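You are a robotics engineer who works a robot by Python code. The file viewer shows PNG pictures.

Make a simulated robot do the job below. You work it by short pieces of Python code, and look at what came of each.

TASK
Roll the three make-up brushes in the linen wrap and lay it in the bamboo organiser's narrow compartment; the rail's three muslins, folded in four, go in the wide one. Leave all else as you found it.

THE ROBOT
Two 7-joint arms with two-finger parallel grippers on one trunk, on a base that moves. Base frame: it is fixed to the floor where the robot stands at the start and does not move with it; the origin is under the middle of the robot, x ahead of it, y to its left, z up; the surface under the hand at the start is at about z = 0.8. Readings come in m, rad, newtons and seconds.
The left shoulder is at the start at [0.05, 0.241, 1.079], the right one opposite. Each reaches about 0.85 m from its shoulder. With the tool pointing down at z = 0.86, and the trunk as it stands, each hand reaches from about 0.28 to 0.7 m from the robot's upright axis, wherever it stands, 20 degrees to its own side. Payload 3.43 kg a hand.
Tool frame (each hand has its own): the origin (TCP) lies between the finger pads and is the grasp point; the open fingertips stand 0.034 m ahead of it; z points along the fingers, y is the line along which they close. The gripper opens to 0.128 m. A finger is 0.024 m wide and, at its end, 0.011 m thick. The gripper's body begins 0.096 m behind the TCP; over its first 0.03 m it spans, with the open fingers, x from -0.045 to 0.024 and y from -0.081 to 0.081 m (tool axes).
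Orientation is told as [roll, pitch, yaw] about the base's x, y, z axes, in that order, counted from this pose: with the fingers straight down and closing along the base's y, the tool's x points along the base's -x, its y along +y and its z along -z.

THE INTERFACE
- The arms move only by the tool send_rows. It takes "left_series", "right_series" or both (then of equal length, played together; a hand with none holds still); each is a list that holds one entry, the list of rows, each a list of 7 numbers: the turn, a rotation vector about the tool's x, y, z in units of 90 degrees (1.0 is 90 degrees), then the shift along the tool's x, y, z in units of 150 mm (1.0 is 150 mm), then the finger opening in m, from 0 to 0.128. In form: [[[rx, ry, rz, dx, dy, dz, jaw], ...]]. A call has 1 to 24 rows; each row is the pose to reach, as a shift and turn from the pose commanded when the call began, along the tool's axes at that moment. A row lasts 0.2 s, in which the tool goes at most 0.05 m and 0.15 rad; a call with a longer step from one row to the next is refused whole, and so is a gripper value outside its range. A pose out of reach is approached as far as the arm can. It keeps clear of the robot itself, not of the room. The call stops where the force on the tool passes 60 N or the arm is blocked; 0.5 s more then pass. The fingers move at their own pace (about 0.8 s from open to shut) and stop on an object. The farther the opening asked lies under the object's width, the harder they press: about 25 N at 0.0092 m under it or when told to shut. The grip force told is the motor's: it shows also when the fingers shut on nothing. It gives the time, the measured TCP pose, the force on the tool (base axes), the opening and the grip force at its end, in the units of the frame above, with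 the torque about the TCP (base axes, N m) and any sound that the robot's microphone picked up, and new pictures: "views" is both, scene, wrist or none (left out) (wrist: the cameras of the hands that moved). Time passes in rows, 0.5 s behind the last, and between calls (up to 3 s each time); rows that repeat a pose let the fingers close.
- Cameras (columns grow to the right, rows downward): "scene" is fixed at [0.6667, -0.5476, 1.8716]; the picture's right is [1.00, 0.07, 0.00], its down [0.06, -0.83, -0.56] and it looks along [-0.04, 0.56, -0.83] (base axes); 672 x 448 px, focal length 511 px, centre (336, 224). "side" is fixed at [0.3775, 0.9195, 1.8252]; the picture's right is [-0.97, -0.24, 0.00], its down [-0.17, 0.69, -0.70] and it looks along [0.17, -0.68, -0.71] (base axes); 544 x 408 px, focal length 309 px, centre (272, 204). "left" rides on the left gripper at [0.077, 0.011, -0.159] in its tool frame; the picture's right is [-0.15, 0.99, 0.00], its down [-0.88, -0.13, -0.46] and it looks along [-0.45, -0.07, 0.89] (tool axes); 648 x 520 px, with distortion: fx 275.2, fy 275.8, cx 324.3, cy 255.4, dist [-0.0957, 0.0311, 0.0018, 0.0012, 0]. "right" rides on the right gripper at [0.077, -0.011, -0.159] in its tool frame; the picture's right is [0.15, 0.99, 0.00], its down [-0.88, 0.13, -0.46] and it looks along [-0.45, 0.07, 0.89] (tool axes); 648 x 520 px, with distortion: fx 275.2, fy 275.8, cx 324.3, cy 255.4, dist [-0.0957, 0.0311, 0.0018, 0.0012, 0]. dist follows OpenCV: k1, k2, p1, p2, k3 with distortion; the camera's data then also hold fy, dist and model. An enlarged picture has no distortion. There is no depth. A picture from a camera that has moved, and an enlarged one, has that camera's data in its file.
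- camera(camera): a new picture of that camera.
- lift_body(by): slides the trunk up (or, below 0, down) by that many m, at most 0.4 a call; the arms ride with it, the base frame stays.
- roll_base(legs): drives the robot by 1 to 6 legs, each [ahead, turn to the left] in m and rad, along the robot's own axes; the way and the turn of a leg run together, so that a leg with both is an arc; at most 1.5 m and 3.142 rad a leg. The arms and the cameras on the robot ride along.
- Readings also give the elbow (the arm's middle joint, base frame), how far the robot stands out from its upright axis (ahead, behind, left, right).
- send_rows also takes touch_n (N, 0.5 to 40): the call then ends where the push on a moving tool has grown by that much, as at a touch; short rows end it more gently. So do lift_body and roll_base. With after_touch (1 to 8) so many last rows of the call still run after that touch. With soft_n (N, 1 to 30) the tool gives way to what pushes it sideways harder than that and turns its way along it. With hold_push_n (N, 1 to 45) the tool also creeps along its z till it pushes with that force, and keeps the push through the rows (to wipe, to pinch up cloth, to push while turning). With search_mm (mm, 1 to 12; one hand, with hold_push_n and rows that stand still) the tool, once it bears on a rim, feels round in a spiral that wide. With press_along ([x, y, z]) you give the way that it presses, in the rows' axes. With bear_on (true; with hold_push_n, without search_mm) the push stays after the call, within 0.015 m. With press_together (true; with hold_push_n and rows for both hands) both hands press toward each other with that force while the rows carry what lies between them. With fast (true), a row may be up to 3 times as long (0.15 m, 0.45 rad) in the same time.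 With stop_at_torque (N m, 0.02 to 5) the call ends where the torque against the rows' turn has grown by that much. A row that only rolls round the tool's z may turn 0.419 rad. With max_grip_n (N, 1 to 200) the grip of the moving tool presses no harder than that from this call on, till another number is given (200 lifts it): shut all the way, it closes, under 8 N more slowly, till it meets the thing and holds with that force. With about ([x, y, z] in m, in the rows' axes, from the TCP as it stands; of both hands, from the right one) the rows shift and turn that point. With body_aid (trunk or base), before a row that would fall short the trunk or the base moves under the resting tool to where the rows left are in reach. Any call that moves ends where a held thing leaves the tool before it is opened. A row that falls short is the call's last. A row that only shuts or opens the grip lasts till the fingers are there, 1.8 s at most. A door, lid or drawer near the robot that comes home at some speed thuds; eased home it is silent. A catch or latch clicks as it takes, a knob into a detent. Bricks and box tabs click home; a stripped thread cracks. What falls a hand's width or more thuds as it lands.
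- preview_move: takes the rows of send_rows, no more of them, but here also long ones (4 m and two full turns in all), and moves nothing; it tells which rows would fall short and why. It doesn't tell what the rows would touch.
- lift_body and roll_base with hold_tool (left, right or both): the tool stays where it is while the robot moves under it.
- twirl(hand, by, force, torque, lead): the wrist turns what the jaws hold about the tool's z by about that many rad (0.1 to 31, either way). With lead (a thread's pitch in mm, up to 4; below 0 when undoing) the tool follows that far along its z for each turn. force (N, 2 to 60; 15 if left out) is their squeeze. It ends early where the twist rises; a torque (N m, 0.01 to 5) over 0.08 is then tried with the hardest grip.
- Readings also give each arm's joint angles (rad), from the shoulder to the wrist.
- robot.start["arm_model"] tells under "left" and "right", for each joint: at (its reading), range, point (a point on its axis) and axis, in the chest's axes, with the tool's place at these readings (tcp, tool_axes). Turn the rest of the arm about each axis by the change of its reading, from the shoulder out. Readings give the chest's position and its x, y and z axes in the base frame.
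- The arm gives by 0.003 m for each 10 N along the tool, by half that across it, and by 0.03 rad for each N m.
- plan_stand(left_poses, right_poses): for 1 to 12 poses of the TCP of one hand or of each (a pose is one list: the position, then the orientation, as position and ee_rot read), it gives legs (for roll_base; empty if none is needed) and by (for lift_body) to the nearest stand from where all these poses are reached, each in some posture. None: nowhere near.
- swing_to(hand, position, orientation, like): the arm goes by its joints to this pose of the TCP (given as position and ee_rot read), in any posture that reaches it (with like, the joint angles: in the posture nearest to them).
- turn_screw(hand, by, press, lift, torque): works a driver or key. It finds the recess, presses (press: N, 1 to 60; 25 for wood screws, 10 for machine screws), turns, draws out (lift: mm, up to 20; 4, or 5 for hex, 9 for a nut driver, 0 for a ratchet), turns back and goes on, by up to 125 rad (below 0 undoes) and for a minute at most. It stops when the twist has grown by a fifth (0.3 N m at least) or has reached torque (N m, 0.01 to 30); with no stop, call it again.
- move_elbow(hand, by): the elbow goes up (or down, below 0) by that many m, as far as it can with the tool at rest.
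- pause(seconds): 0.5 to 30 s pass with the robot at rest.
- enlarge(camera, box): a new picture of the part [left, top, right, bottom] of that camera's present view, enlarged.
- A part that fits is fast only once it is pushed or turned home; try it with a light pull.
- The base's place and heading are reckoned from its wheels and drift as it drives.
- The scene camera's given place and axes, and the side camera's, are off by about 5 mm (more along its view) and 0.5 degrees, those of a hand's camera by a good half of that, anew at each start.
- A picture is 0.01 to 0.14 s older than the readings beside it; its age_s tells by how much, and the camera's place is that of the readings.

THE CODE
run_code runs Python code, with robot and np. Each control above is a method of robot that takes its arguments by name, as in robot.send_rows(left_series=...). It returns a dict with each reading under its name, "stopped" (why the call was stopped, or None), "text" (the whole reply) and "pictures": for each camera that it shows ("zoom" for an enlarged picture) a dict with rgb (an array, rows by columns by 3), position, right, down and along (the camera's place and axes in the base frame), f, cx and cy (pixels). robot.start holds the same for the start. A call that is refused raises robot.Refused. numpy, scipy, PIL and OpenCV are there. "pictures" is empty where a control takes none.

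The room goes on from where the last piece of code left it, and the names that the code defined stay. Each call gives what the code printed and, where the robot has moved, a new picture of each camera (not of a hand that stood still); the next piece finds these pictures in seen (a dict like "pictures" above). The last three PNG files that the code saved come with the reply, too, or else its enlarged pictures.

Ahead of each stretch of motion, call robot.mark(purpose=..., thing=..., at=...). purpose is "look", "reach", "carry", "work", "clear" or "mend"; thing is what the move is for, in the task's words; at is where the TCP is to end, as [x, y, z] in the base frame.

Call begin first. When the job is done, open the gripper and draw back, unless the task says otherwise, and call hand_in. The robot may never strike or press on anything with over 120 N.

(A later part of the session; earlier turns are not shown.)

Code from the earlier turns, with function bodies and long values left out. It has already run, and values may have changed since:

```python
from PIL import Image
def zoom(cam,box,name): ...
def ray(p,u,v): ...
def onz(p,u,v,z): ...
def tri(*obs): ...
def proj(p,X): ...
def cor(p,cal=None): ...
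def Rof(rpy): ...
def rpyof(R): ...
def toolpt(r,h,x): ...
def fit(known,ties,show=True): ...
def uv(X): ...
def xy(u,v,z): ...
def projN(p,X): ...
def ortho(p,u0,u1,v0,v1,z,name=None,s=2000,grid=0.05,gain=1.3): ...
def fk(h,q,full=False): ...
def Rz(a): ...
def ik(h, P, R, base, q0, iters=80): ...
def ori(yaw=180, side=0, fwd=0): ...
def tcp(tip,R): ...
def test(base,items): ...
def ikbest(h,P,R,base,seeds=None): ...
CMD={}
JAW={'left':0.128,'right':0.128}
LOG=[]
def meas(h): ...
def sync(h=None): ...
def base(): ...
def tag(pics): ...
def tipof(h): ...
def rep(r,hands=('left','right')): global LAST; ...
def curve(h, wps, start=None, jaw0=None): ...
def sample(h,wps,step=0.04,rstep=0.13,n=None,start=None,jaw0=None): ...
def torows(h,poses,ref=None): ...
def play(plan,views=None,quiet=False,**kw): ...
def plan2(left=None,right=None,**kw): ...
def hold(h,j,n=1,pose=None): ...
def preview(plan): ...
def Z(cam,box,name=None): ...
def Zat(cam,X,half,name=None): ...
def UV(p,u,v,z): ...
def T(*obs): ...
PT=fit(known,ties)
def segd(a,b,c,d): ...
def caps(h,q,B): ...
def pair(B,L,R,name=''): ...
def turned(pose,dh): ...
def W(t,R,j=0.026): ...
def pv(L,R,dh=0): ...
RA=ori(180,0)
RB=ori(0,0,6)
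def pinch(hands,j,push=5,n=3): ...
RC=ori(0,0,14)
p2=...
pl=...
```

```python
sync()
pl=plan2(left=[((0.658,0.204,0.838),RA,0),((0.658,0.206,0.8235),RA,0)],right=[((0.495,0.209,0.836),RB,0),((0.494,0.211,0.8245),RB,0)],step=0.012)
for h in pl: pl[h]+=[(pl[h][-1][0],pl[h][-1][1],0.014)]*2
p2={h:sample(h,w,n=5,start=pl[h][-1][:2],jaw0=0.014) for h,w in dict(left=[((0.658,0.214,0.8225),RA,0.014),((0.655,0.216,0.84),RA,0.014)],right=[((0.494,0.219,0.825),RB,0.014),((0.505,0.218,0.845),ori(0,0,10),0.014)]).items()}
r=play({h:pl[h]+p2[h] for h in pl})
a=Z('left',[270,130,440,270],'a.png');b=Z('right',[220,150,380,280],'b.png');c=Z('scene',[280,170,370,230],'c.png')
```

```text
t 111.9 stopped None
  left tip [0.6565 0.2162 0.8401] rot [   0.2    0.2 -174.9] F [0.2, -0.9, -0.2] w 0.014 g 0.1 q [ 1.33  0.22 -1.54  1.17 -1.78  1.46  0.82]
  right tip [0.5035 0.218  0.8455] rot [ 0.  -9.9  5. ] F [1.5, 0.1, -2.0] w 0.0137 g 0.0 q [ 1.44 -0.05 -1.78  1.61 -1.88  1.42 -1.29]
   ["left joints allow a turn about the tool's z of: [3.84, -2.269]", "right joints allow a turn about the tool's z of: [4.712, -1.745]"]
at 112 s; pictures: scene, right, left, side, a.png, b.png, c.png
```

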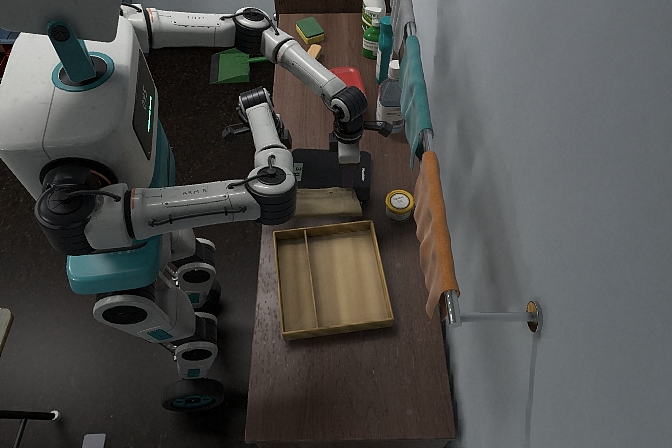

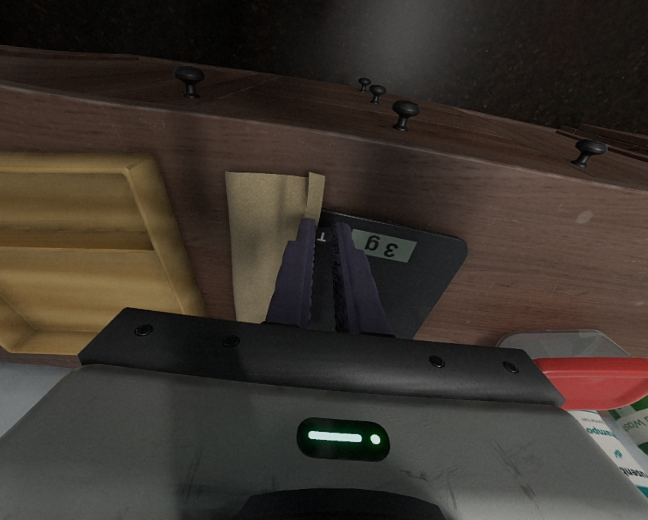

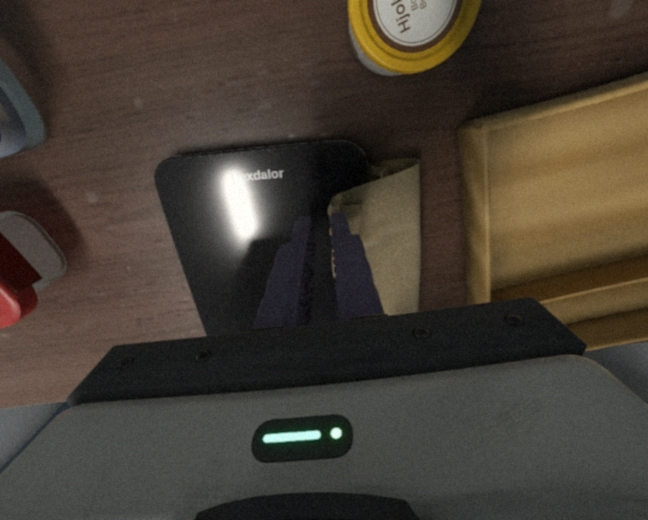

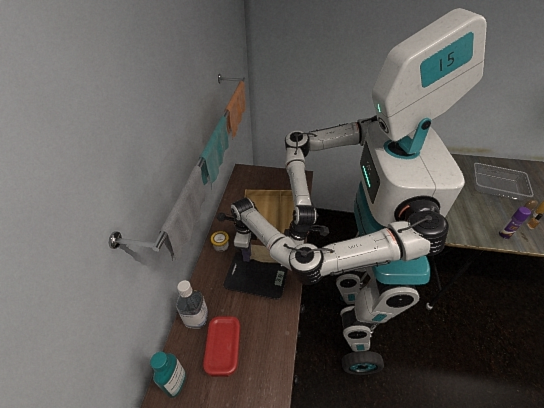

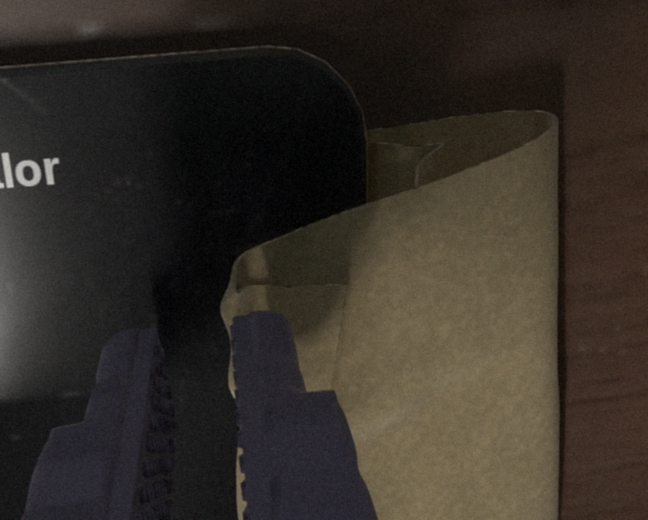

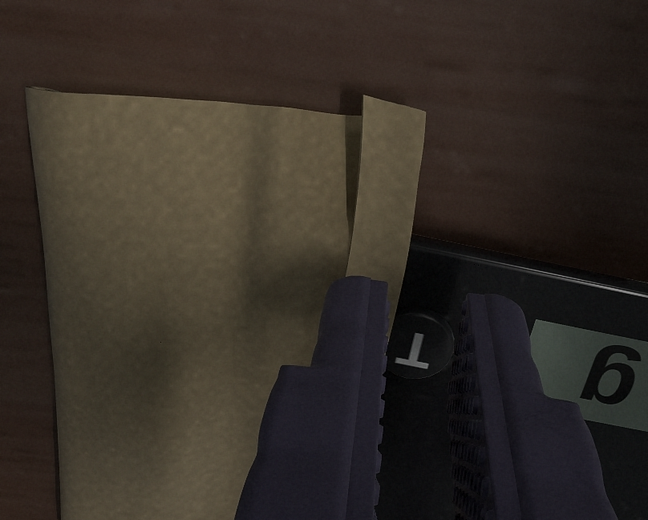

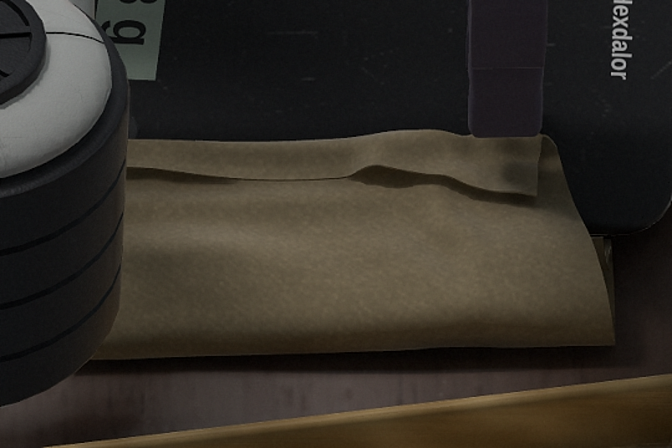

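```python
sync()
RC=ori(0,0,15)
robot.mark(purpose='work',thing='linen wrap',at=tcp(xy(0.655,0.232,0.8205),RA).tolist())
pl=plan2(left=[((0.655,0.197,0.833),RA,0.0),((0.655,0.193,0.8208),RA,0.0)],right=[((0.545,0.203,0.838),RC,0.0),((0.552,0.197,0.8238),RC,0.0)],step=0.012)
p2={h:sample(h,w,n=6,start=pl[h][-1][:2],jaw0=0) for h,w in dict(left=[((0.655,0.222,0.8203),RA,0),((0.655,0.237,0.8200),RA,0)],right=[((0.552,0.22,0.8233),RC,0),((0.552,0.231,0.8230),RC,0)]).items()}
pl={h:pl[h]+p2[h] for h in pl};preview(pl)
r=play(pl)
a=Z('left',[280,130,460,280],'a.png');b=Z('right',[200,110,380,280],'b.png');c=Z('scene',[280,165,370,225],'c.png')
```

```text
every row is in reach
t 114.8 stopped None
  left tip [0.6549 0.2367 0.8204] rot [   0.2    0.2 -174.9] F [0.5, 0.5, 0.3] w 0.0 g 19.5 q [ 1.3   0.27 -1.55  1.17 -1.79  1.42  0.78]
  right tip [0.5519 0.2314 0.8234] rot [ -0.2 -14.9   5. ] F [2.2, -0.5, -1.2] w 0.0 g 18.7 q [ 1.41 -0.1  -1.84  1.45 -1.96  1.36 -1.36]
   ["left joints allow a turn about the tool's z of: [3.665, -2.269]", "right joints allow a turn about the tool's z of: [4.887, -1.571]"]
at 115 s; pictures: scene, right, left, side, a.png, b.png, c.png
```

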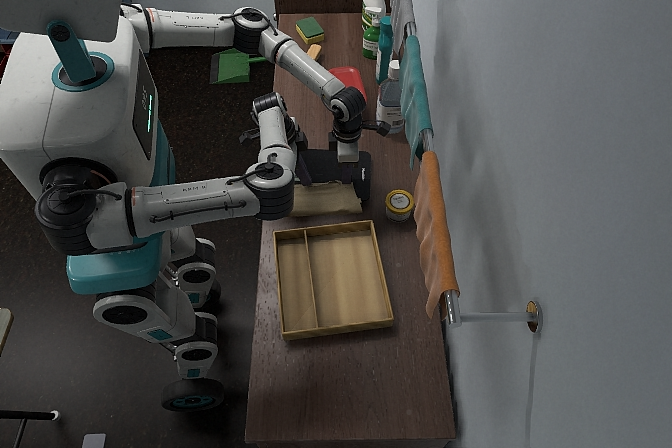

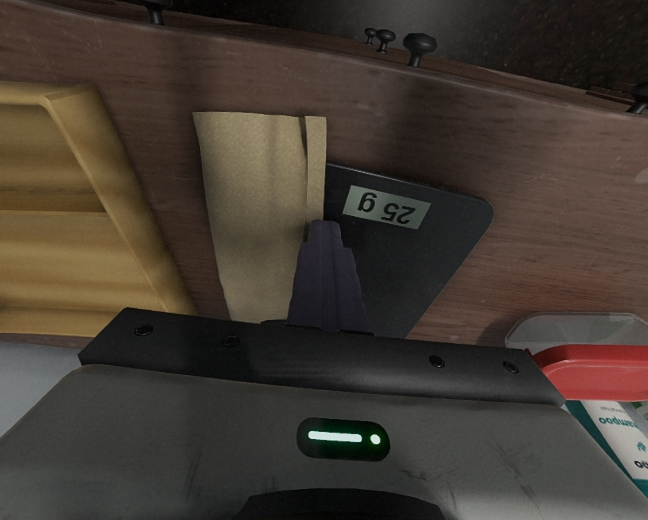

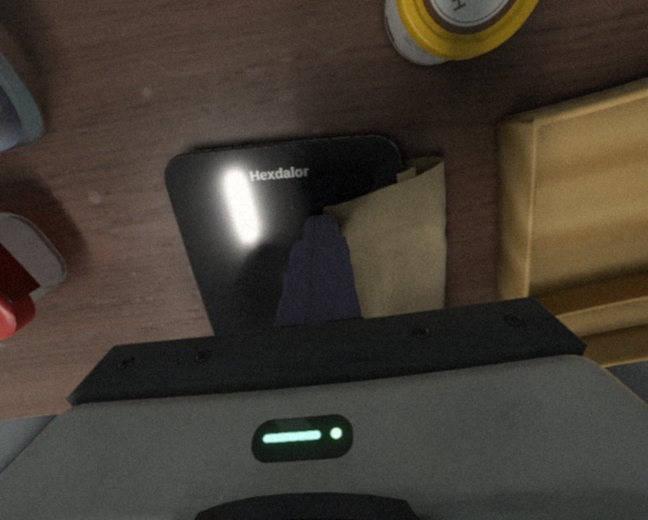

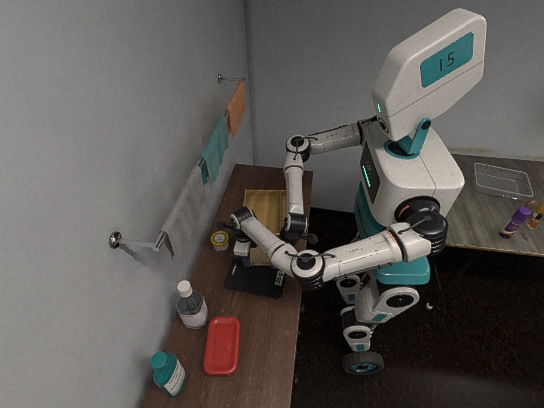

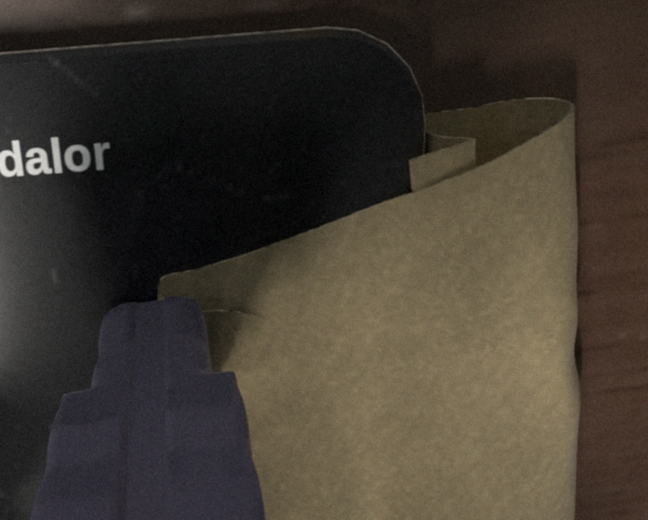

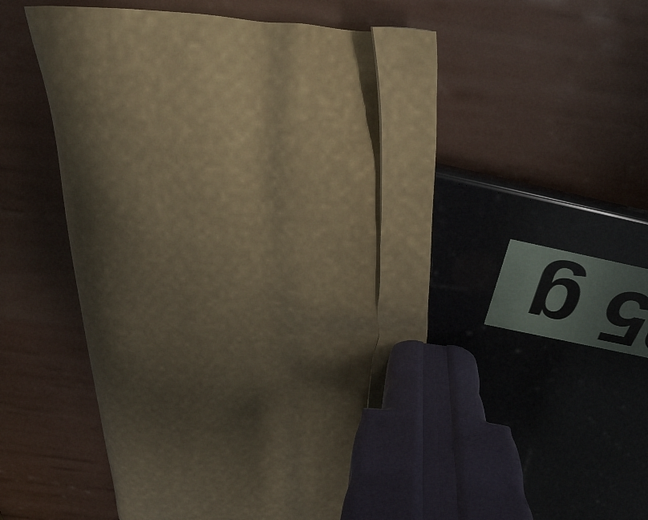

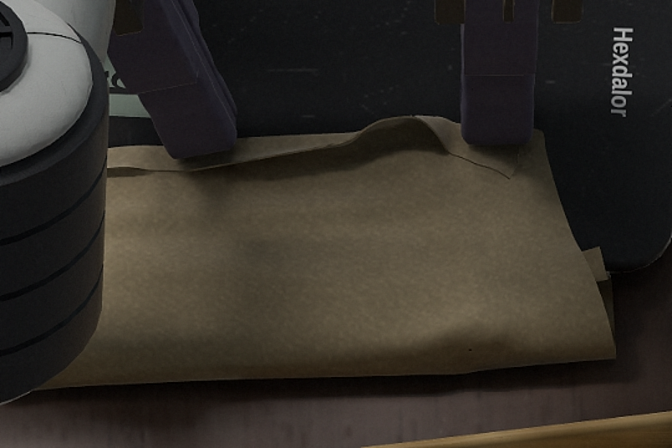

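```python
RA1=ori(180,-1);RC1=ori(0,-1,15)
pl=plan2(left=[((0.653,0.235,0.829),RA,0.012),((0.648,0.212,0.829),RA1,0.012),((0.648,0.208,0.8188),RA1,0.012)],
         right=[((0.552,0.229,0.832),RC,0.012),((0.552,0.214,0.832),RC1,0.012),((0.552,0.2115,0.8217),RC1,0.012)],step=0.012)
for h,u,v,z,R in (('left',0.648,0.208,0.8185,RA1),('right',0.552,0.2115,0.8214,RC1)):
    pl[h]+=[W((u,v,z),R,0.012)]
    for k in range(1,7): pl[h]+=[W((u,v+0.003*max(0,k-0.3),z),R,0.012+0.006*k)]
preview(pl)
r=play(pl)
a=Z('left',[240,130,460,300],'a.png');b=Z('right',[220,110,420,280],'b.png');c=Z('scene',[280,160,370,225],'c.png')
```

```text
every row is in reach
t 117.5 stopped None
  left tip [0.648  0.2242 0.8201] rot [  -0.8    0.  -174.8] F [0.6, -1.2, 3.7] w 0.0482 g 0.2 q [ 1.3   0.24 -1.56  1.19 -1.8   1.44  0.83]
  right tip [0.5525 0.229  0.8221] rot [  0.9 -15.1   4.8] F [2.7, -1.0, 1.5] w 0.0484 g 0.3 q [ 1.41 -0.08 -1.84  1.48 -1.98  1.34 -1.35]
   ["left joints allow a turn about the tool's z of: [3.84, -2.269]", "right joints allow a turn about the tool's z of: [4.887, -1.745]"]
at 118 s; pictures: scene, right, left, side, a.png, b.png, c.png
```

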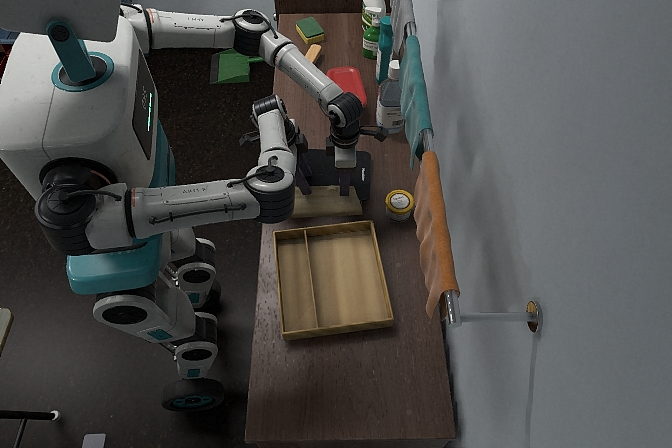

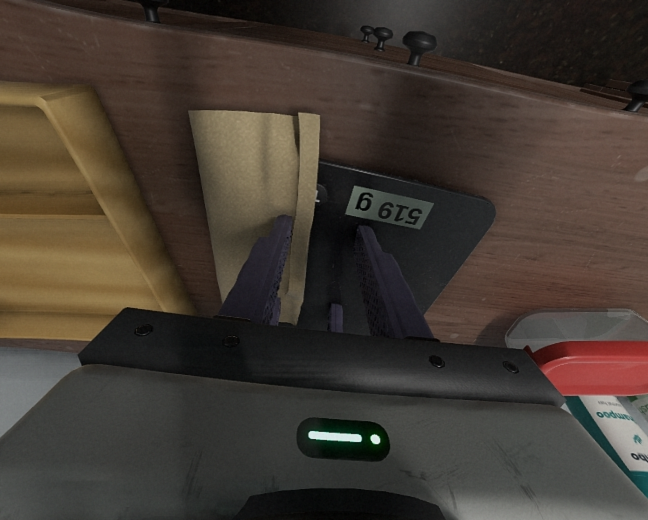

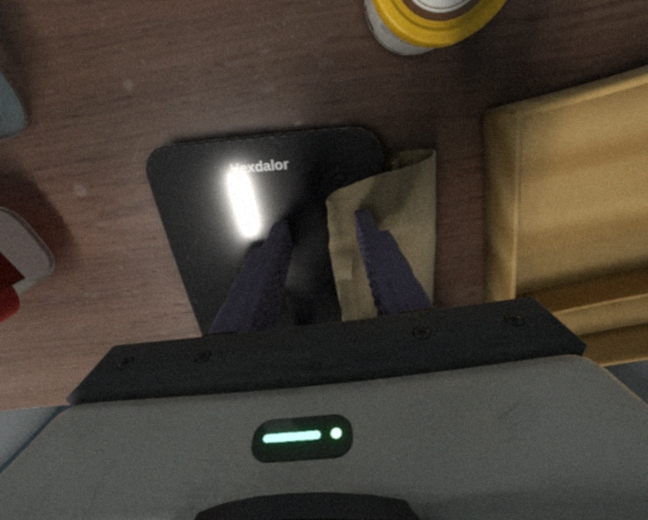

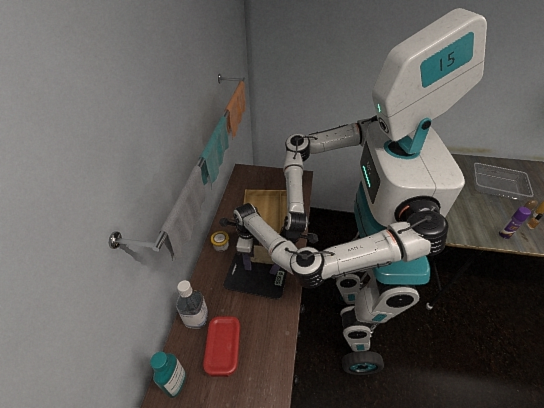

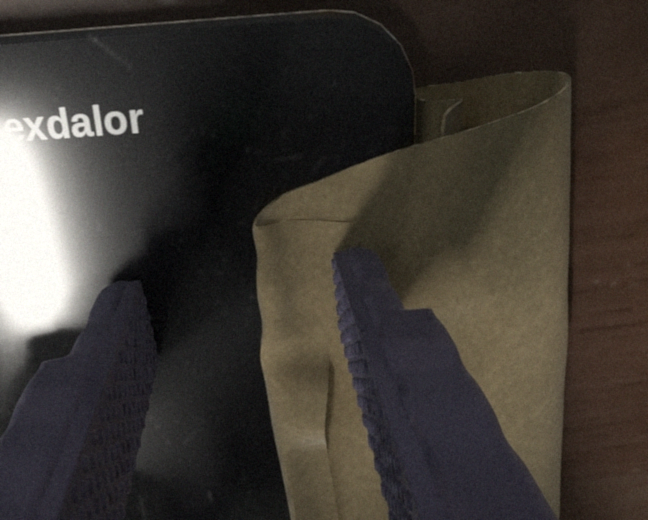

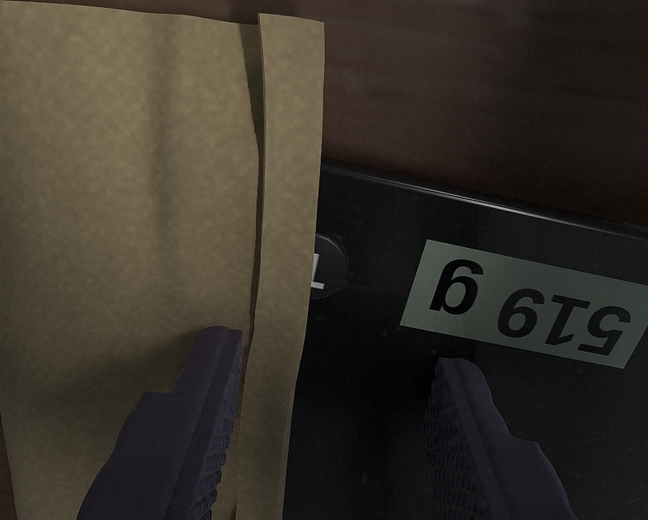

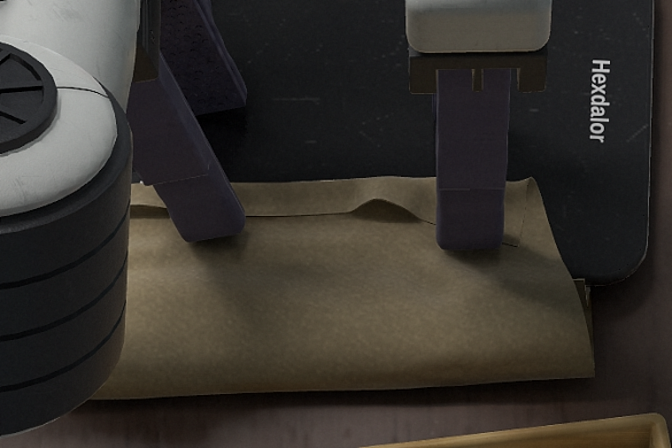

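```python
ortho(c,0.46,0.72,0.10,0.27,0.821,'o.png',s=3000,grid=0.01)
print('near ear lip',UV(b,259,14,0.824),'crease',UV(b,324,21,0.82),UV(b,318,180,0.82),UV(b,262,180,0.823),UV(b,250,340,0.821),UV(b,303,340,0.82))
print('bump',UV(a,327,445,0.824),UV(a,281,445,0.821),UV(a,257,228,0.821))
```

```text
near ear lip [0.468  0.2033 0.824 ] crease [0.4684 0.2152 0.82  ] [0.4995 0.218  0.82  ] [0.4999 0.2063 0.823 ] [0.5422 0.2064 0.821 ] [0.5409 0.2194 0.82  ]
bump [0.6064 0.2061 0.824 ] [0.6062 0.2189 0.821 ] [0.6691 0.2169 0.821 ]
at 118 s; pictures: o.png
```

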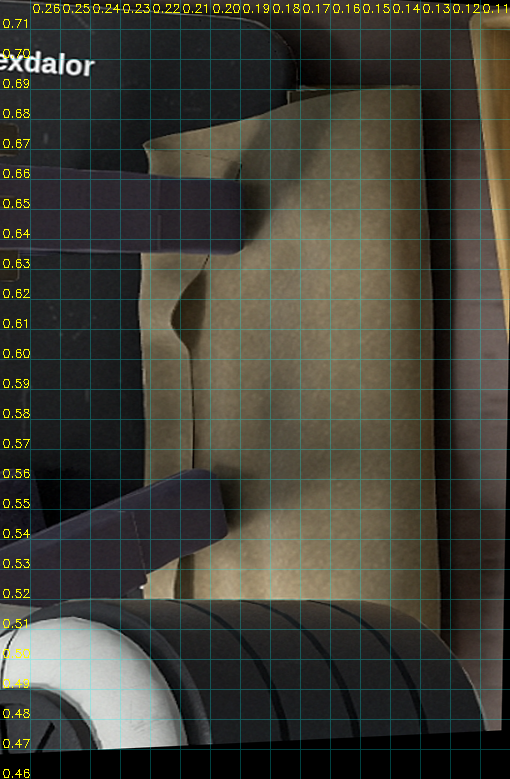

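```python
RD=ori(0,0,11)
def chain(**segs):
    pass
def seq(h,parts,**kw):
    out=[];st=None;j=None
    for w,n in parts:
        s=sample(h,w,n=n,start=st,jaw0=j,**kw);out+=s;st=s[-1][:2];j=s[-1][2]
    return out
L=seq('left',[([((0.645,0.22,0.834),RA,0.03),((0.612,0.192,0.834),RA,0.0),((0.609,0.189,0.8222),RA,0)],7),
  ([((0.609,0.195,0.8222),RA,0),((0.609,0.199,0.826),RA,0),((0.609,0.207,0.829),RA,0),((0.609,0.218,0.827),RA,0),((0.609,0.229,0.8222),RA,0),((0.609,0.238,0.8212),RA,0)],9)])
Rr=seq('right',[([((0.545,0.224,0.838),RC,0.03),((0.493,0.19,0.836),RD,0.0),((0.488,0.187,0.820),RD,0)],7),
  ([((0.488,0.194,0.820),RD,0),((0.488,0.198,0.825),RD,0),((0.488,0.206,0.829),RD,0),((0.488,0.217,0.827),RD,0),((0.488,0.228,0.8225),RD,0),((0.488,0.237,0.8215),RD,0)],9)])
pl={'left':L,'right':Rr};preview(pl)
r=play(pl)
a=Z('left',[240,110,460,300],'a.png');b=Z('right',[220,150,400,310],'b.png');c=Z('scene',[280,160,370,225],'c.png')
```

```text
every row is in reach
t 121.2 stopped None
  left tip [0.609  0.2376 0.8219] rot [   0.2   -0.1 -175. ] F [-0.5, -1.5, 0.5] w 0.0 g 20.0 q [ 1.29  0.38 -1.56  1.43 -1.82  1.44  0.93]
  right tip [0.4881 0.2371 0.8216] rot [  0.2 -10.9   5.2] F [1.8, -0.2, -0.7] w 0.0 g 18.8 q [ 1.4  -0.13 -1.83  1.56 -1.93  1.39 -1.24]
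   ["left joints allow a turn about the tool's z of: [3.84, -2.094]", "right joints allow a turn about the tool's z of: [4.712, -1.745]"]
at 121 s; pictures: scene, right, left, side, a.png, b.png, c.png
```

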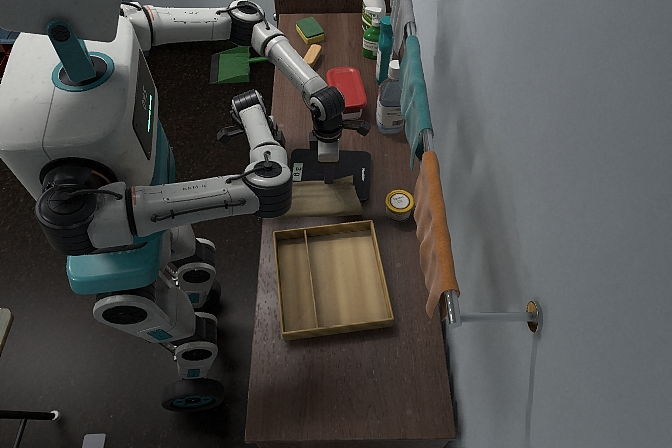

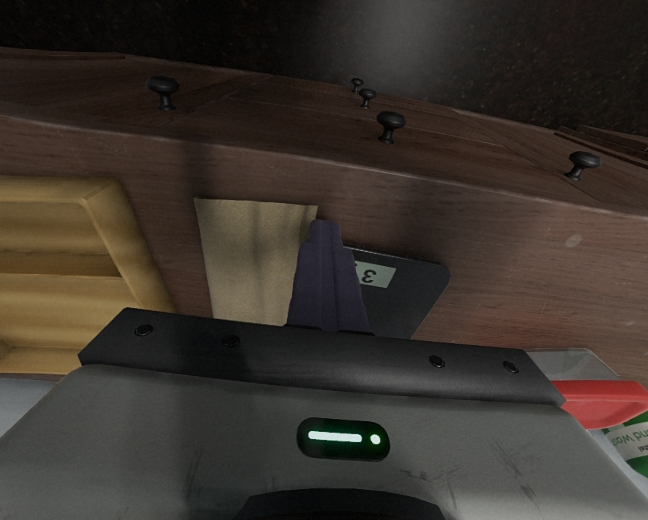

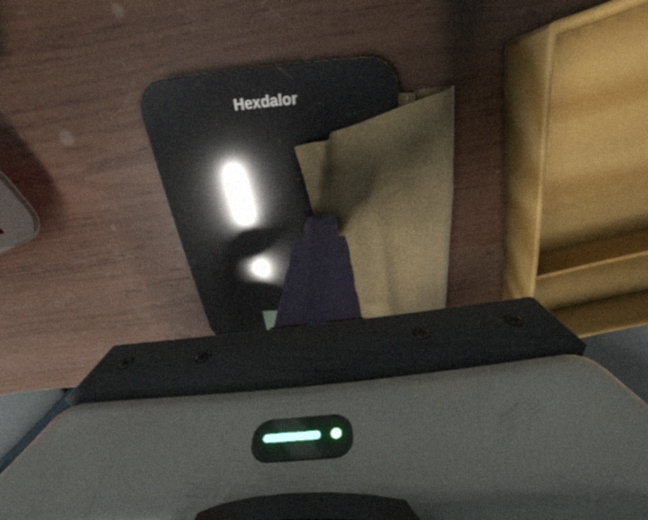

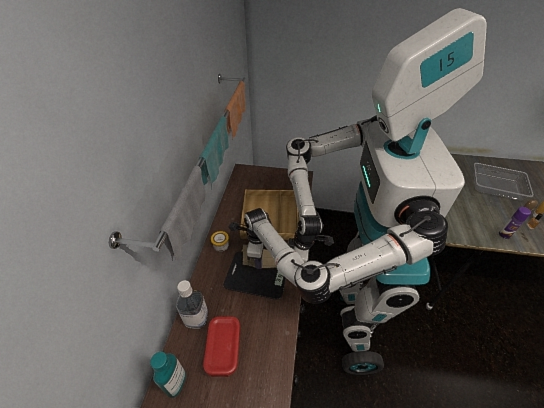

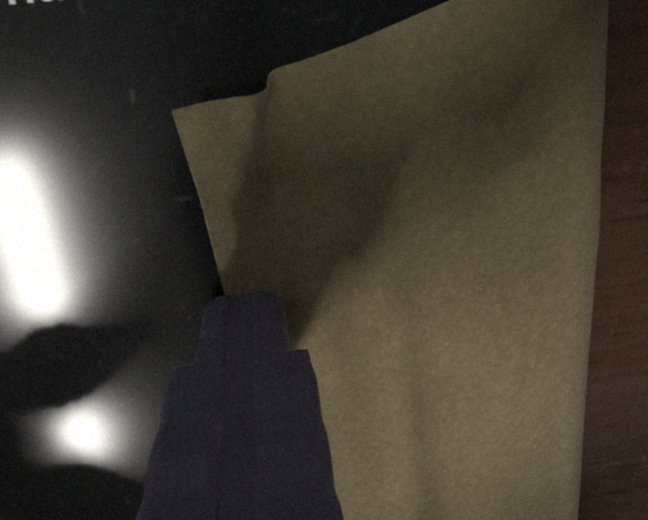

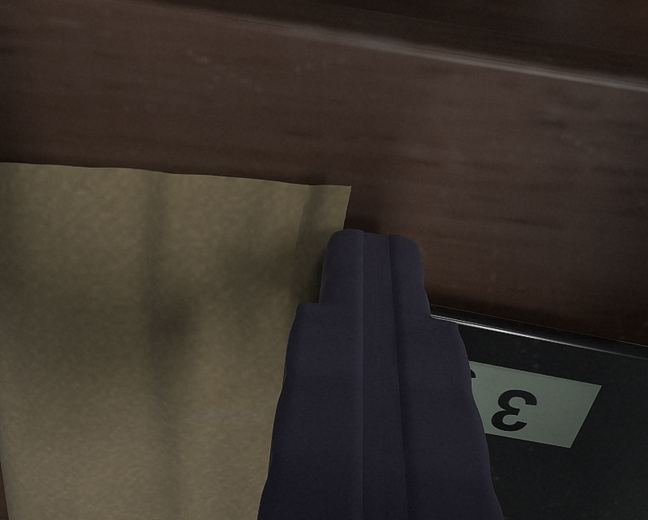

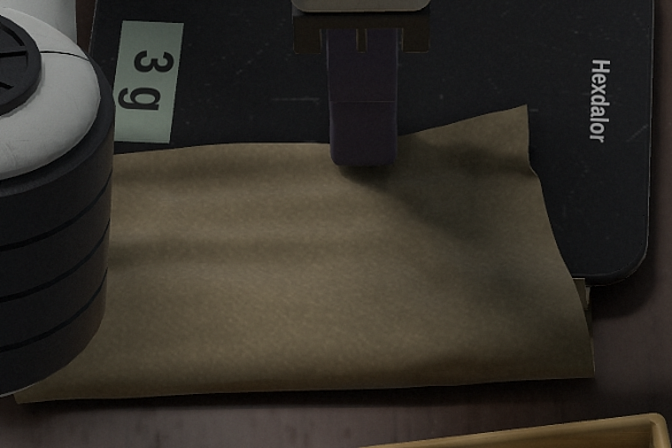

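```python
d=Z('scene',[255,205,455,345],'d.png')
print({k:proj(cor(d),PT[k]).round(0) for k in ('orgFL','orgNL','orgFR','orgNR')})
```

```text
{'orgFL': array([408.,  70.]), 'orgNL': array([87., 84.]), 'orgFR': array([442., 395.]), 'orgNR': array([ 80., 411.])}
at 121 s; pictures: d.png
```

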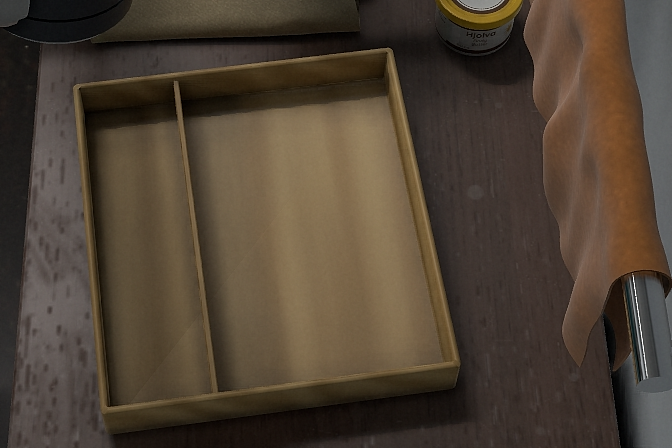

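```python
ORG={n:UV(d,u,v,0.8395) for n,(u,v) in dict(FL=(391,47),NL=(74,85),FR=(460,363),NR=(103,409)).items()};print(ORG)
sync()
robot.mark(purpose='mend',thing='bamboo organiser',at=tcp(xy(0.662,0.083,0.822),RA).tolist())
L=seq('left',[([((0.612,0.235,0.84),RA,0),((0.655,0.14,0.85),RA,0),((0.66,0.114,0.84),RA,0),((0.66,0.112,0.822),RA,0)],9),([((0.662,0.082,0.822),RA,0)],5)])
Rr=seq('right',[([((0.49,0.232,0.84),RD,0),((0.515,0.175,0.84),RC,0)],8)])
pl={'left':L,'right':Rr};preview(pl)
r=play(pl)
d=Z('scene',[255,175,455,345],'d.png')
```

```text
{'FL': array([0.713 , 0.1016, 0.8395]), 'NL': array([0.4724, 0.0716, 0.8395]), 'FR': array([ 0.7451, -0.1578,  0.8395]), 'NR': array([ 0.505 , -0.1861,  0.8395])}
every row is in reach
t 124.4 stopped None
  left tip [0.6622 0.0826 0.8207] rot [  -0.4   -0.1 -175. ] F [0.4, 0.9, -0.3] w 0.0 g 19.1 q [ 1.3  -0.23 -1.56  0.7  -1.8   1.42  0.81]
  right tip [0.5151 0.1753 0.8403] rot [  0.1 -15.1   4.8] F [0.8, 0.7, -1.0] w 0.0 g 19.5 q [ 1.45  0.07 -1.84  1.79 -2.01  1.42 -1.2 ]
   ["left joints allow a turn about the tool's z of: [3.84, -2.094]", "right joints allow a turn about the tool's z of: [4.712, -1.92]"]
at 124 s; pictures: scene, right, left, side, d.png
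```

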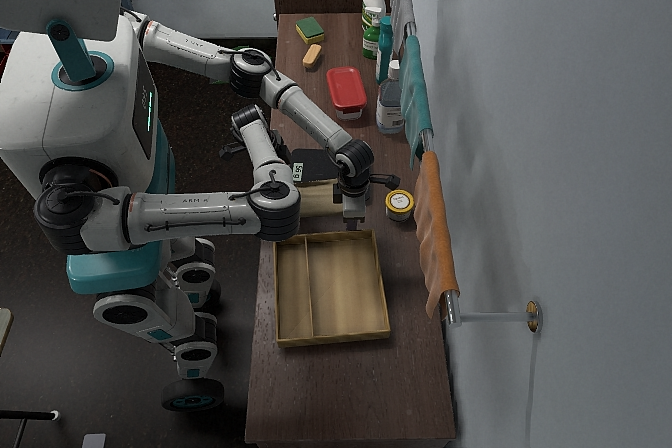

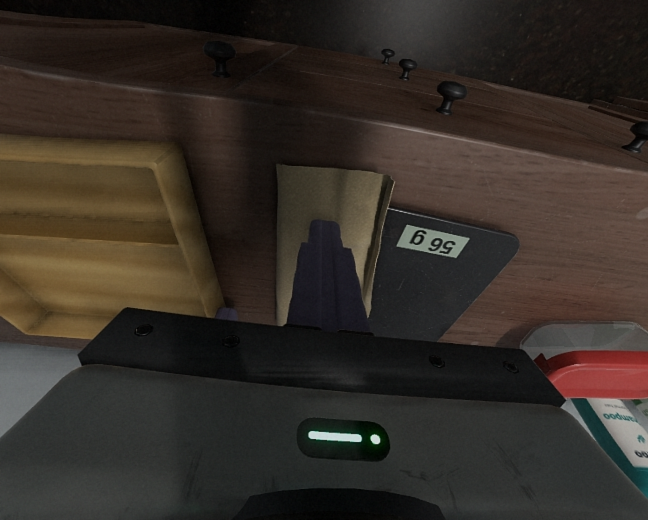

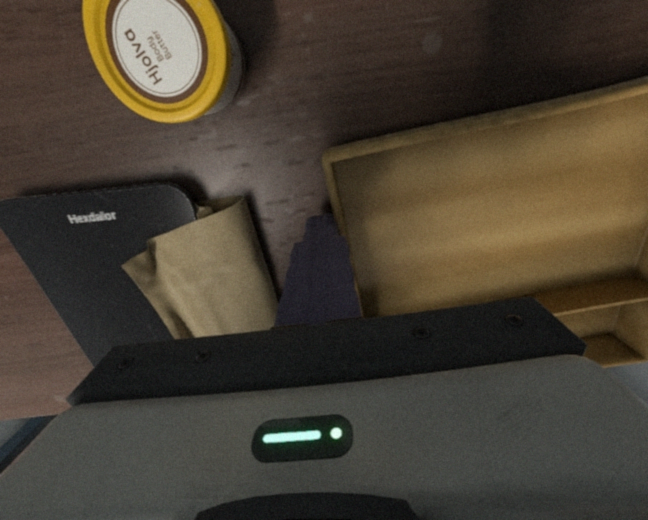

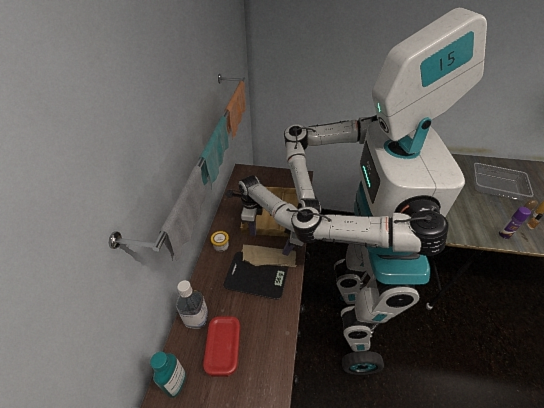

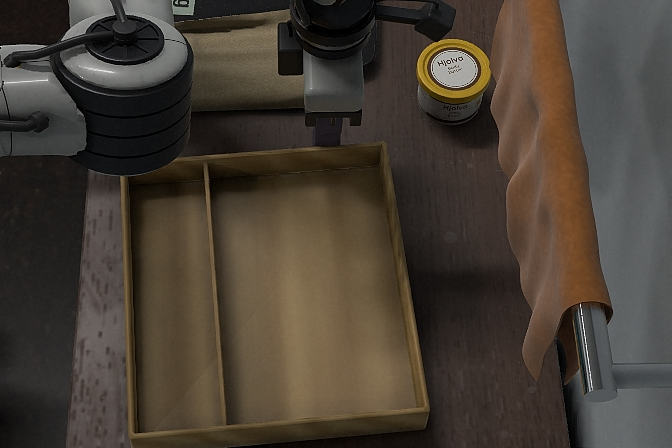

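```python
a=Z('scene',[235,120,395,227],'a')
b=Z('side',[270,130,430,250],'b')
c=Z('right',[160,130,490,395],'c')
print(tipof('left'),tipof('right'),base())
```

```text
Traceback (most recent call last):
  File "code77", line 1, in <module>
    a=Z('scene',[235,120,395,227],'a')
  File "code15", line 76, in Z
    if name: Image.fromarray(p['rgb']).save(name)
             ~~~~~~~~~~~~~~~~~~~~~~~~~~~~~~^^^^^^
ValueError: unknown file extension:
at 124 s; pictures: 253_zoom.png
```

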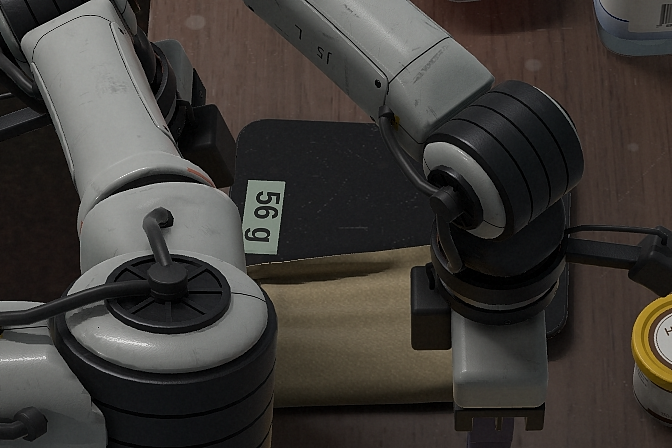

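```python
b=Z('side',[270,130,430,250],'b.png')
c=Z('right',[160,130,490,395],'c.png')
l=robot.camera(camera='left')['pictures']['left']; Image.fromarray(l['rgb']).save('l.png')
print(tipof('left'),tipof('right'),base())
```

```text
[0.6622 0.0826 0.8207] [0.5151 0.1753 0.8403] (0.1228, 0.0977, 0.223, 1.2196)
at 124 s; pictures: b.png, c.png, l.png
```

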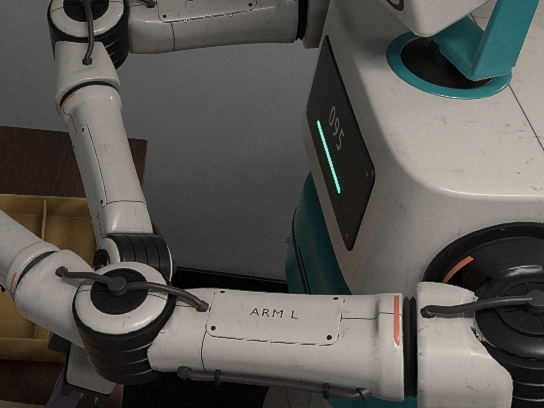

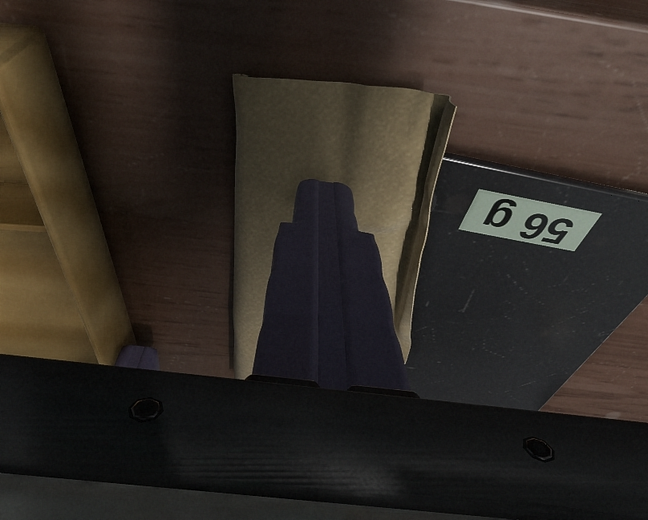

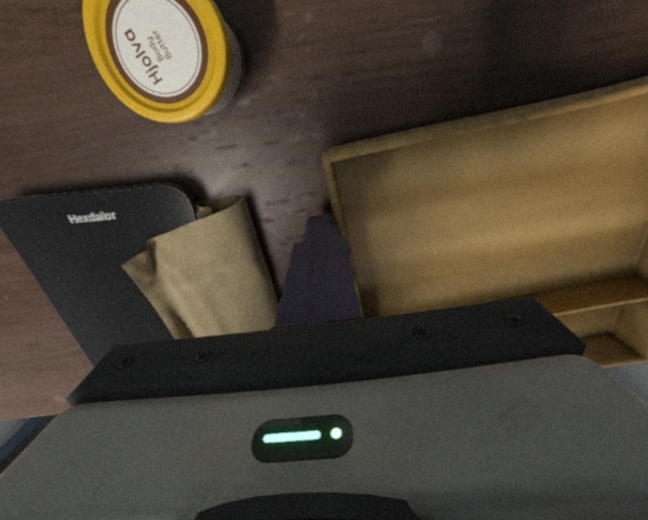

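```python
l=Z('left',[100,170,330,355],'l.png')
a=Z('scene',[275,165,365,225],'a.png')
c=Z('right',[260,150,420,278],'c.png')
```

```text
at 124 s; pictures: l.png, a.png, c.png
```

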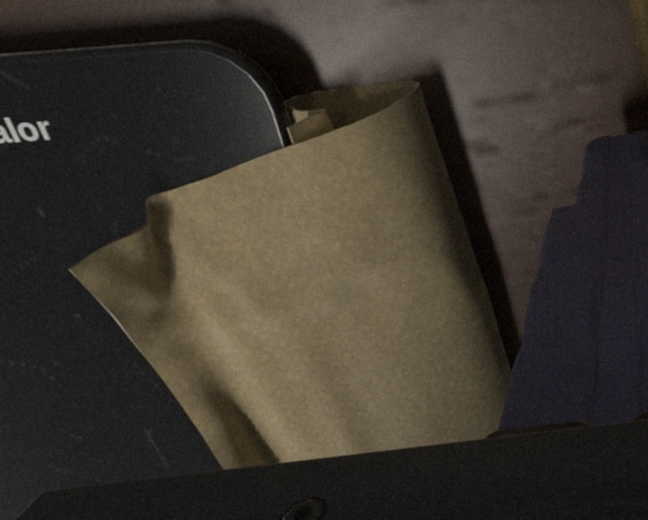

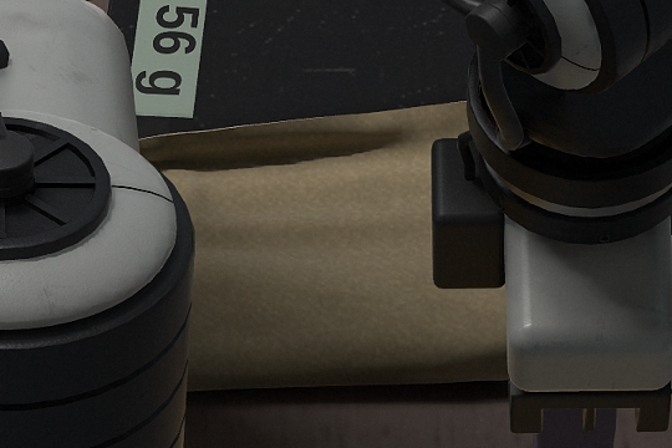

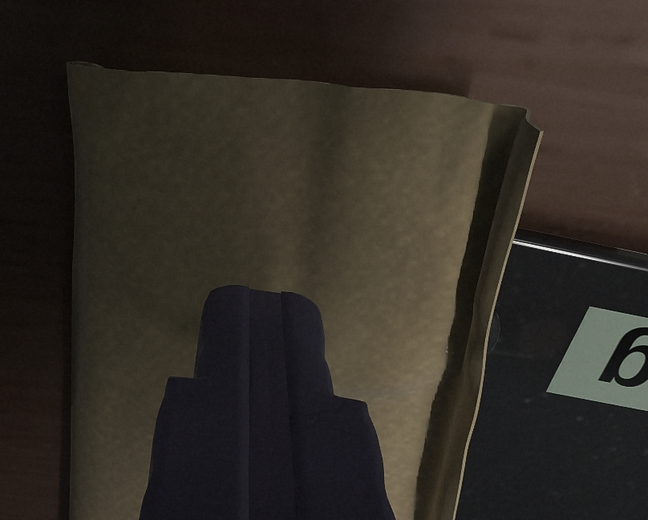

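```python
print('left cam')
for nm,p,z in [('front far',(418,88),0.812),('front mid',(505,405),0.810),('tail far corner',(70,270),0.819),('hem',(150,200),0.822),('tail edge',(222,466),0.819),('rear inner',(288,105),0.806),('plate edge',(284,140),0.818)]:
    print(nm,UV(l,*p,z).round(4))
print('right cam')
for nm,p,z in [('front near',(68,63),0.810),('front',(70,515),0.810),('tail near',(541,130),0.822),('tail',(456,515),0.822),('groove',(490,110),0.819),('plate',(515,241),0.818),('near mid',(340,85),0.818)]:
    print(nm,UV(c,*p,z).round(4))
print('scene')
for nm,p,z in [('front',(190,390),0.808),('front',(505,380),0.808),('tail',(142,138),0.822),('tail',(467,101),0.819)]:
    print(nm,UV(a,*p,z).round(4))
d=Z('scene',[255,175,455,345],'d.png')
```

```text
left cam
front far [0.6927 0.1366 0.812 ]
front mid [0.5788 0.1389 0.81  ]
tail far corner [0.6557 0.2543 0.819 ]
hem [0.675  0.2174 0.822 ]
tail edge [0.5736 0.2407 0.819 ]
rear inner [0.6921 0.1771 0.806 ]
plate edge [0.6854 0.1755 0.818 ]
right cam
front near [0.4776 0.1339 0.81  ]
front [0.6005 0.1369 0.81  ]
tail near [0.4719 0.2208 0.822 ]
tail [0.5719 0.2313 0.822 ]
groove [0.4709 0.2115 0.819 ]
plate [0.4975 0.2243 0.818 ]
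near mid [0.4707 0.1839 0.818 ]
scene
front [0.5349 0.134  0.808 ]
front [0.6417 0.1361 0.808 ]
tail [0.5168 0.2319 0.822 ]
tail [0.6309 0.2486 0.819 ]
at 124 s; pictures: d.png
```

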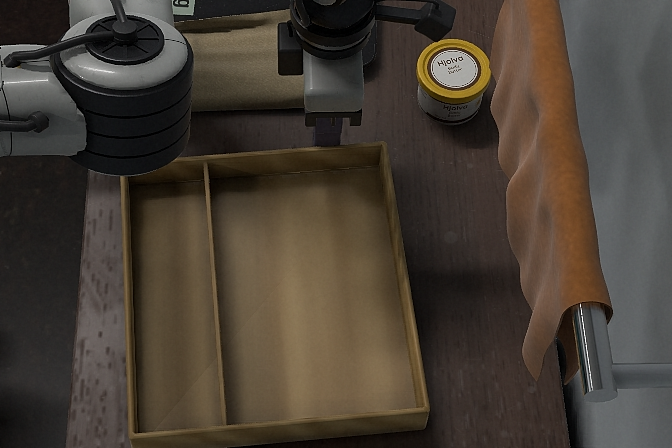

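```python
for nm,p in [('FL',(386,142)),('NL',(121,177)),('FR',(429,410)),('NR',(131,437)),('divL',(207,165)),('divR',(223,428))]:
    print(nm,UV(d,*p,0.8395).round(4))
print(CMD['left'][0],CMD['right'][0],JAW)
for r in LOG[-8:]: print(r['text'][:600]); print('--')
```

```text
FL [0.7158 0.0746 0.8395]
NL [0.4747 0.0414 0.8395]
FR [ 0.7355 -0.1854  0.8395]
NR [ 0.4952 -0.2038  0.8395]
divL [0.552  0.0528 0.8395]
divR [ 0.5688 -0.1976  0.8395]
[0.6521 0.1405 0.856 ] [0.4886 0.2193 0.8728] {'left': 0.0, 'right': 0.0}
time: 104.1
left_position: [0.6045, 0.1992, 0.8514]
left_ee_rot: [-0.007, -0.002, -3.049]
left_contact_force: [-0.1, 0.1, 1.0]
left_wrist_torque: [0.06, -0.13, 0.16]
left_gripper_width: 0.002
left_gripper_force: 7.6
left_joint angles: [1.285, 0.096, -1.574, 1.208, -1.829, 1.449, 0.998]
left_elbow: [0.407, 0.419, 1.131]
right_position: [0.4879, 0.1881, 0.8533]
right_ee_rot: [-0.005, -0.241, 0.086]
right_contact_force: [2.8, 0.3, -0.8]
right_wrist_torque: [-0.03, 0.69, -0.19]
right_gripper_width: 0.0017
right_gripper_force: 22.1
right_joint angles: [1.414, 0.157, -1.869, 1.857, -2.049, 1.398, -1
--
time: 106.2
left_position: [0.6446, 0.1637, 0.8961]
left_ee_rot: [-0.005, -0.004, -3.049]
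left_contact_force: [-1.6, -0.6, -0.5]
left_wrist_torque: [-0.04, 0.13, 0.01]
left_gripper_width: 0.002
left_gripper_force: 7.6
left_joint angles: [1.368, -0.096, -1.525, 0.92, -1.772, 1.506, 0.887]
left_elbow: [0.422, 0.362, 1.157]
right_position: [0.4833, 0.1486, 0.895]
right_ee_rot: [-0.005, -0.108, 0.089]
right_contact_force: [3.8, 0.9, -0.9]
right_wrist_torque: [-0.16, 0.59, 0.01]
right_gripper_width: 0.0017
right_gripper_force: 21.9
right_joint angles: [1.48, 0.321, -1.777, 1.97, -1.85, 1.421, -1.31
--
time: 108.8
left_position: [0.6371, 0.2526, 0.891]
left_ee_rot: [-0.005, -0.005, -3.051]
left_contact_force: [-2.1, -1.1, -0.2]
left_wrist_torque: [0.11, 0.2, 0.0]
left_gripper_width: 0.002
left_gripper_force: 7.2
left_joint angles: [1.36, 0.162, -1.525, 1.133, -1.765, 1.499, 0.841]
left_elbow: [0.406, 0.441, 1.154]
right_position: [0.4742, 0.2427, 0.8866]
right_ee_rot: [-0.007, -0.105, 0.089]
right_contact_force: [4.5, -0.4, -1.5]
right_wrist_torque: [0.08, 0.06, -0.27]
right_gripper_width: 0.0017
right_gripper_force: 22.8
right_joint angles: [1.44, 0.019, -1.749, 1.655, -1.82, 1.433, -1.332]
--
time: 111.9
left_position: [0.6345, 0.2738, 0.8741]
left_ee_rot: [0.003, 0.004, -3.053]
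left_contact_force: [0.2, -0.9, -0.2]
left_wrist_torque: [0.23, -0.05, 0.12]
left_gripper_width: 0.014
left_gripper_force: 0.1
left_joint angles: [1.332, 0.223, -1.536, 1.166, -1.778, 1.459, 0.815]
left_elbow: [0.398, 0.458, 1.146]
right_position: [0.4763, 0.2614, 0.879]
right_ee_rot: [0.0, -0.173, 0.087]
right_contact_force: [1.5, 0.1, -2.0]
right_wrist_torque: [-0.13, 0.22, -0.17]
right_gripper_width: 0.0137
right_gripper_force: 0.0
right_joint angles: [1.436, -0.047, -1.78, 1.611, -1.885, 1.421, -1.29]
r
--
time: 114.8
left_position: [0.6311, 0.2941, 0.8544]
left_ee_rot: [0.003, 0.004, -3.053]
left_contact_force: [0.5, 0.5, 0.3]
left_wrist_torque: [-0.09, -0.14, 0.17]
left_gripper_width: 0.0
left_gripper_force: 19.5
left_joint angles: [1.302, 0.267, -1.548, 1.173, -1.792, 1.422, 0.785]
left_elbow: [0.391, 0.47, 1.138]
right_position: [0.5204, 0.2789, 0.8563]
right_ee_rot: [-0.003, -0.26, 0.087]
right_contact_force: [2.2, -0.5, -1.2]
right_wrist_torque: [0.19, 0.26, -0.14]
right_gripper_width: 0.0
right_gripper_force: 18.7
right_joint angles: [1.414, -0.099, -1.836, 1.447, -1.963, 1.358, -1.36]
ri
--
time: 117.5
left_position: [0.6256, 0.2804, 0.8541]
left_ee_rot: [-0.014, 0.0, -3.051]
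left_contact_force: [0.6, -1.2, 3.7]
left_wrist_torque: [0.04, -0.11, 0.15]
left_gripper_width: 0.0482
left_gripper_force: 0.2
left_joint angles: [1.302, 0.241, -1.559, 1.187, -1.805, 1.436, 0.831]
left_elbow: [0.394, 0.462, 1.138]
right_position: [0.5212, 0.2759, 0.8549]
right_ee_rot: [0.016, -0.264, 0.084]
right_contact_force: [2.7, -1.0, 1.5]
right_wrist_torque: [-0.01, 0.4, 0.03]
right_gripper_width: 0.0484
right_gripper_force: 0.3
right_joint angles: [1.412, -0.077, -1.84, 1.475, -1.979, 1.339, -1.346]

--
time: 121.2
left_position: [0.5855, 0.2909, 0.8559]
left_ee_rot: [0.003, -0.002, -3.054]
left_contact_force: [-0.5, -1.5, 0.5]
left_wrist_torque: [0.4, -0.37, 0.32]
left_gripper_width: 0.0
left_gripper_force: 20.0
left_joint angles: [1.288, 0.379, -1.562, 1.428, -1.815, 1.438, 0.929]
left_elbow: [0.374, 0.5, 1.136]
right_position: [0.4587, 0.2789, 0.855]
right_ee_rot: [0.003, -0.19, 0.091]
right_contact_force: [1.8, -0.2, -0.7]
right_wrist_torque: [-0.1, 0.36, -0.08]
right_gripper_width: 0.0
right_gripper_force: 18.8
right_joint angles: [1.395, -0.127, -1.829, 1.557, -1.934, 1.393, -1.243]
rig
--
time: 124.4
left_position: [0.6523, 0.1409, 0.8547]
left_ee_rot: [-0.007, -0.002, -3.054]
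left_contact_force: [0.4, 0.9, -0.3]
left_wrist_torque: [0.21, 0.0, 0.02]
left_gripper_width: 0.0
left_gripper_force: 19.1
left_joint angles: [1.302, -0.23, -1.562, 0.696, -1.798, 1.424, 0.808]
left_elbow: [0.418, 0.319, 1.141]
right_position: [0.4886, 0.2196, 0.8731]
right_ee_rot: [0.002, -0.264, 0.084]
right_contact_force: [0.8, 0.7, -1.0]
right_wrist_torque: [-0.12, 0.31, -0.27]
right_gripper_width: 0.0
right_gripper_force: 19.5
right_joint angles: [1.449, 0.068, -1.84, 1.787, -2.007, 1.419, -1.196]
ri
--
at 124 s; pictures: none, as the robot has not moved
```

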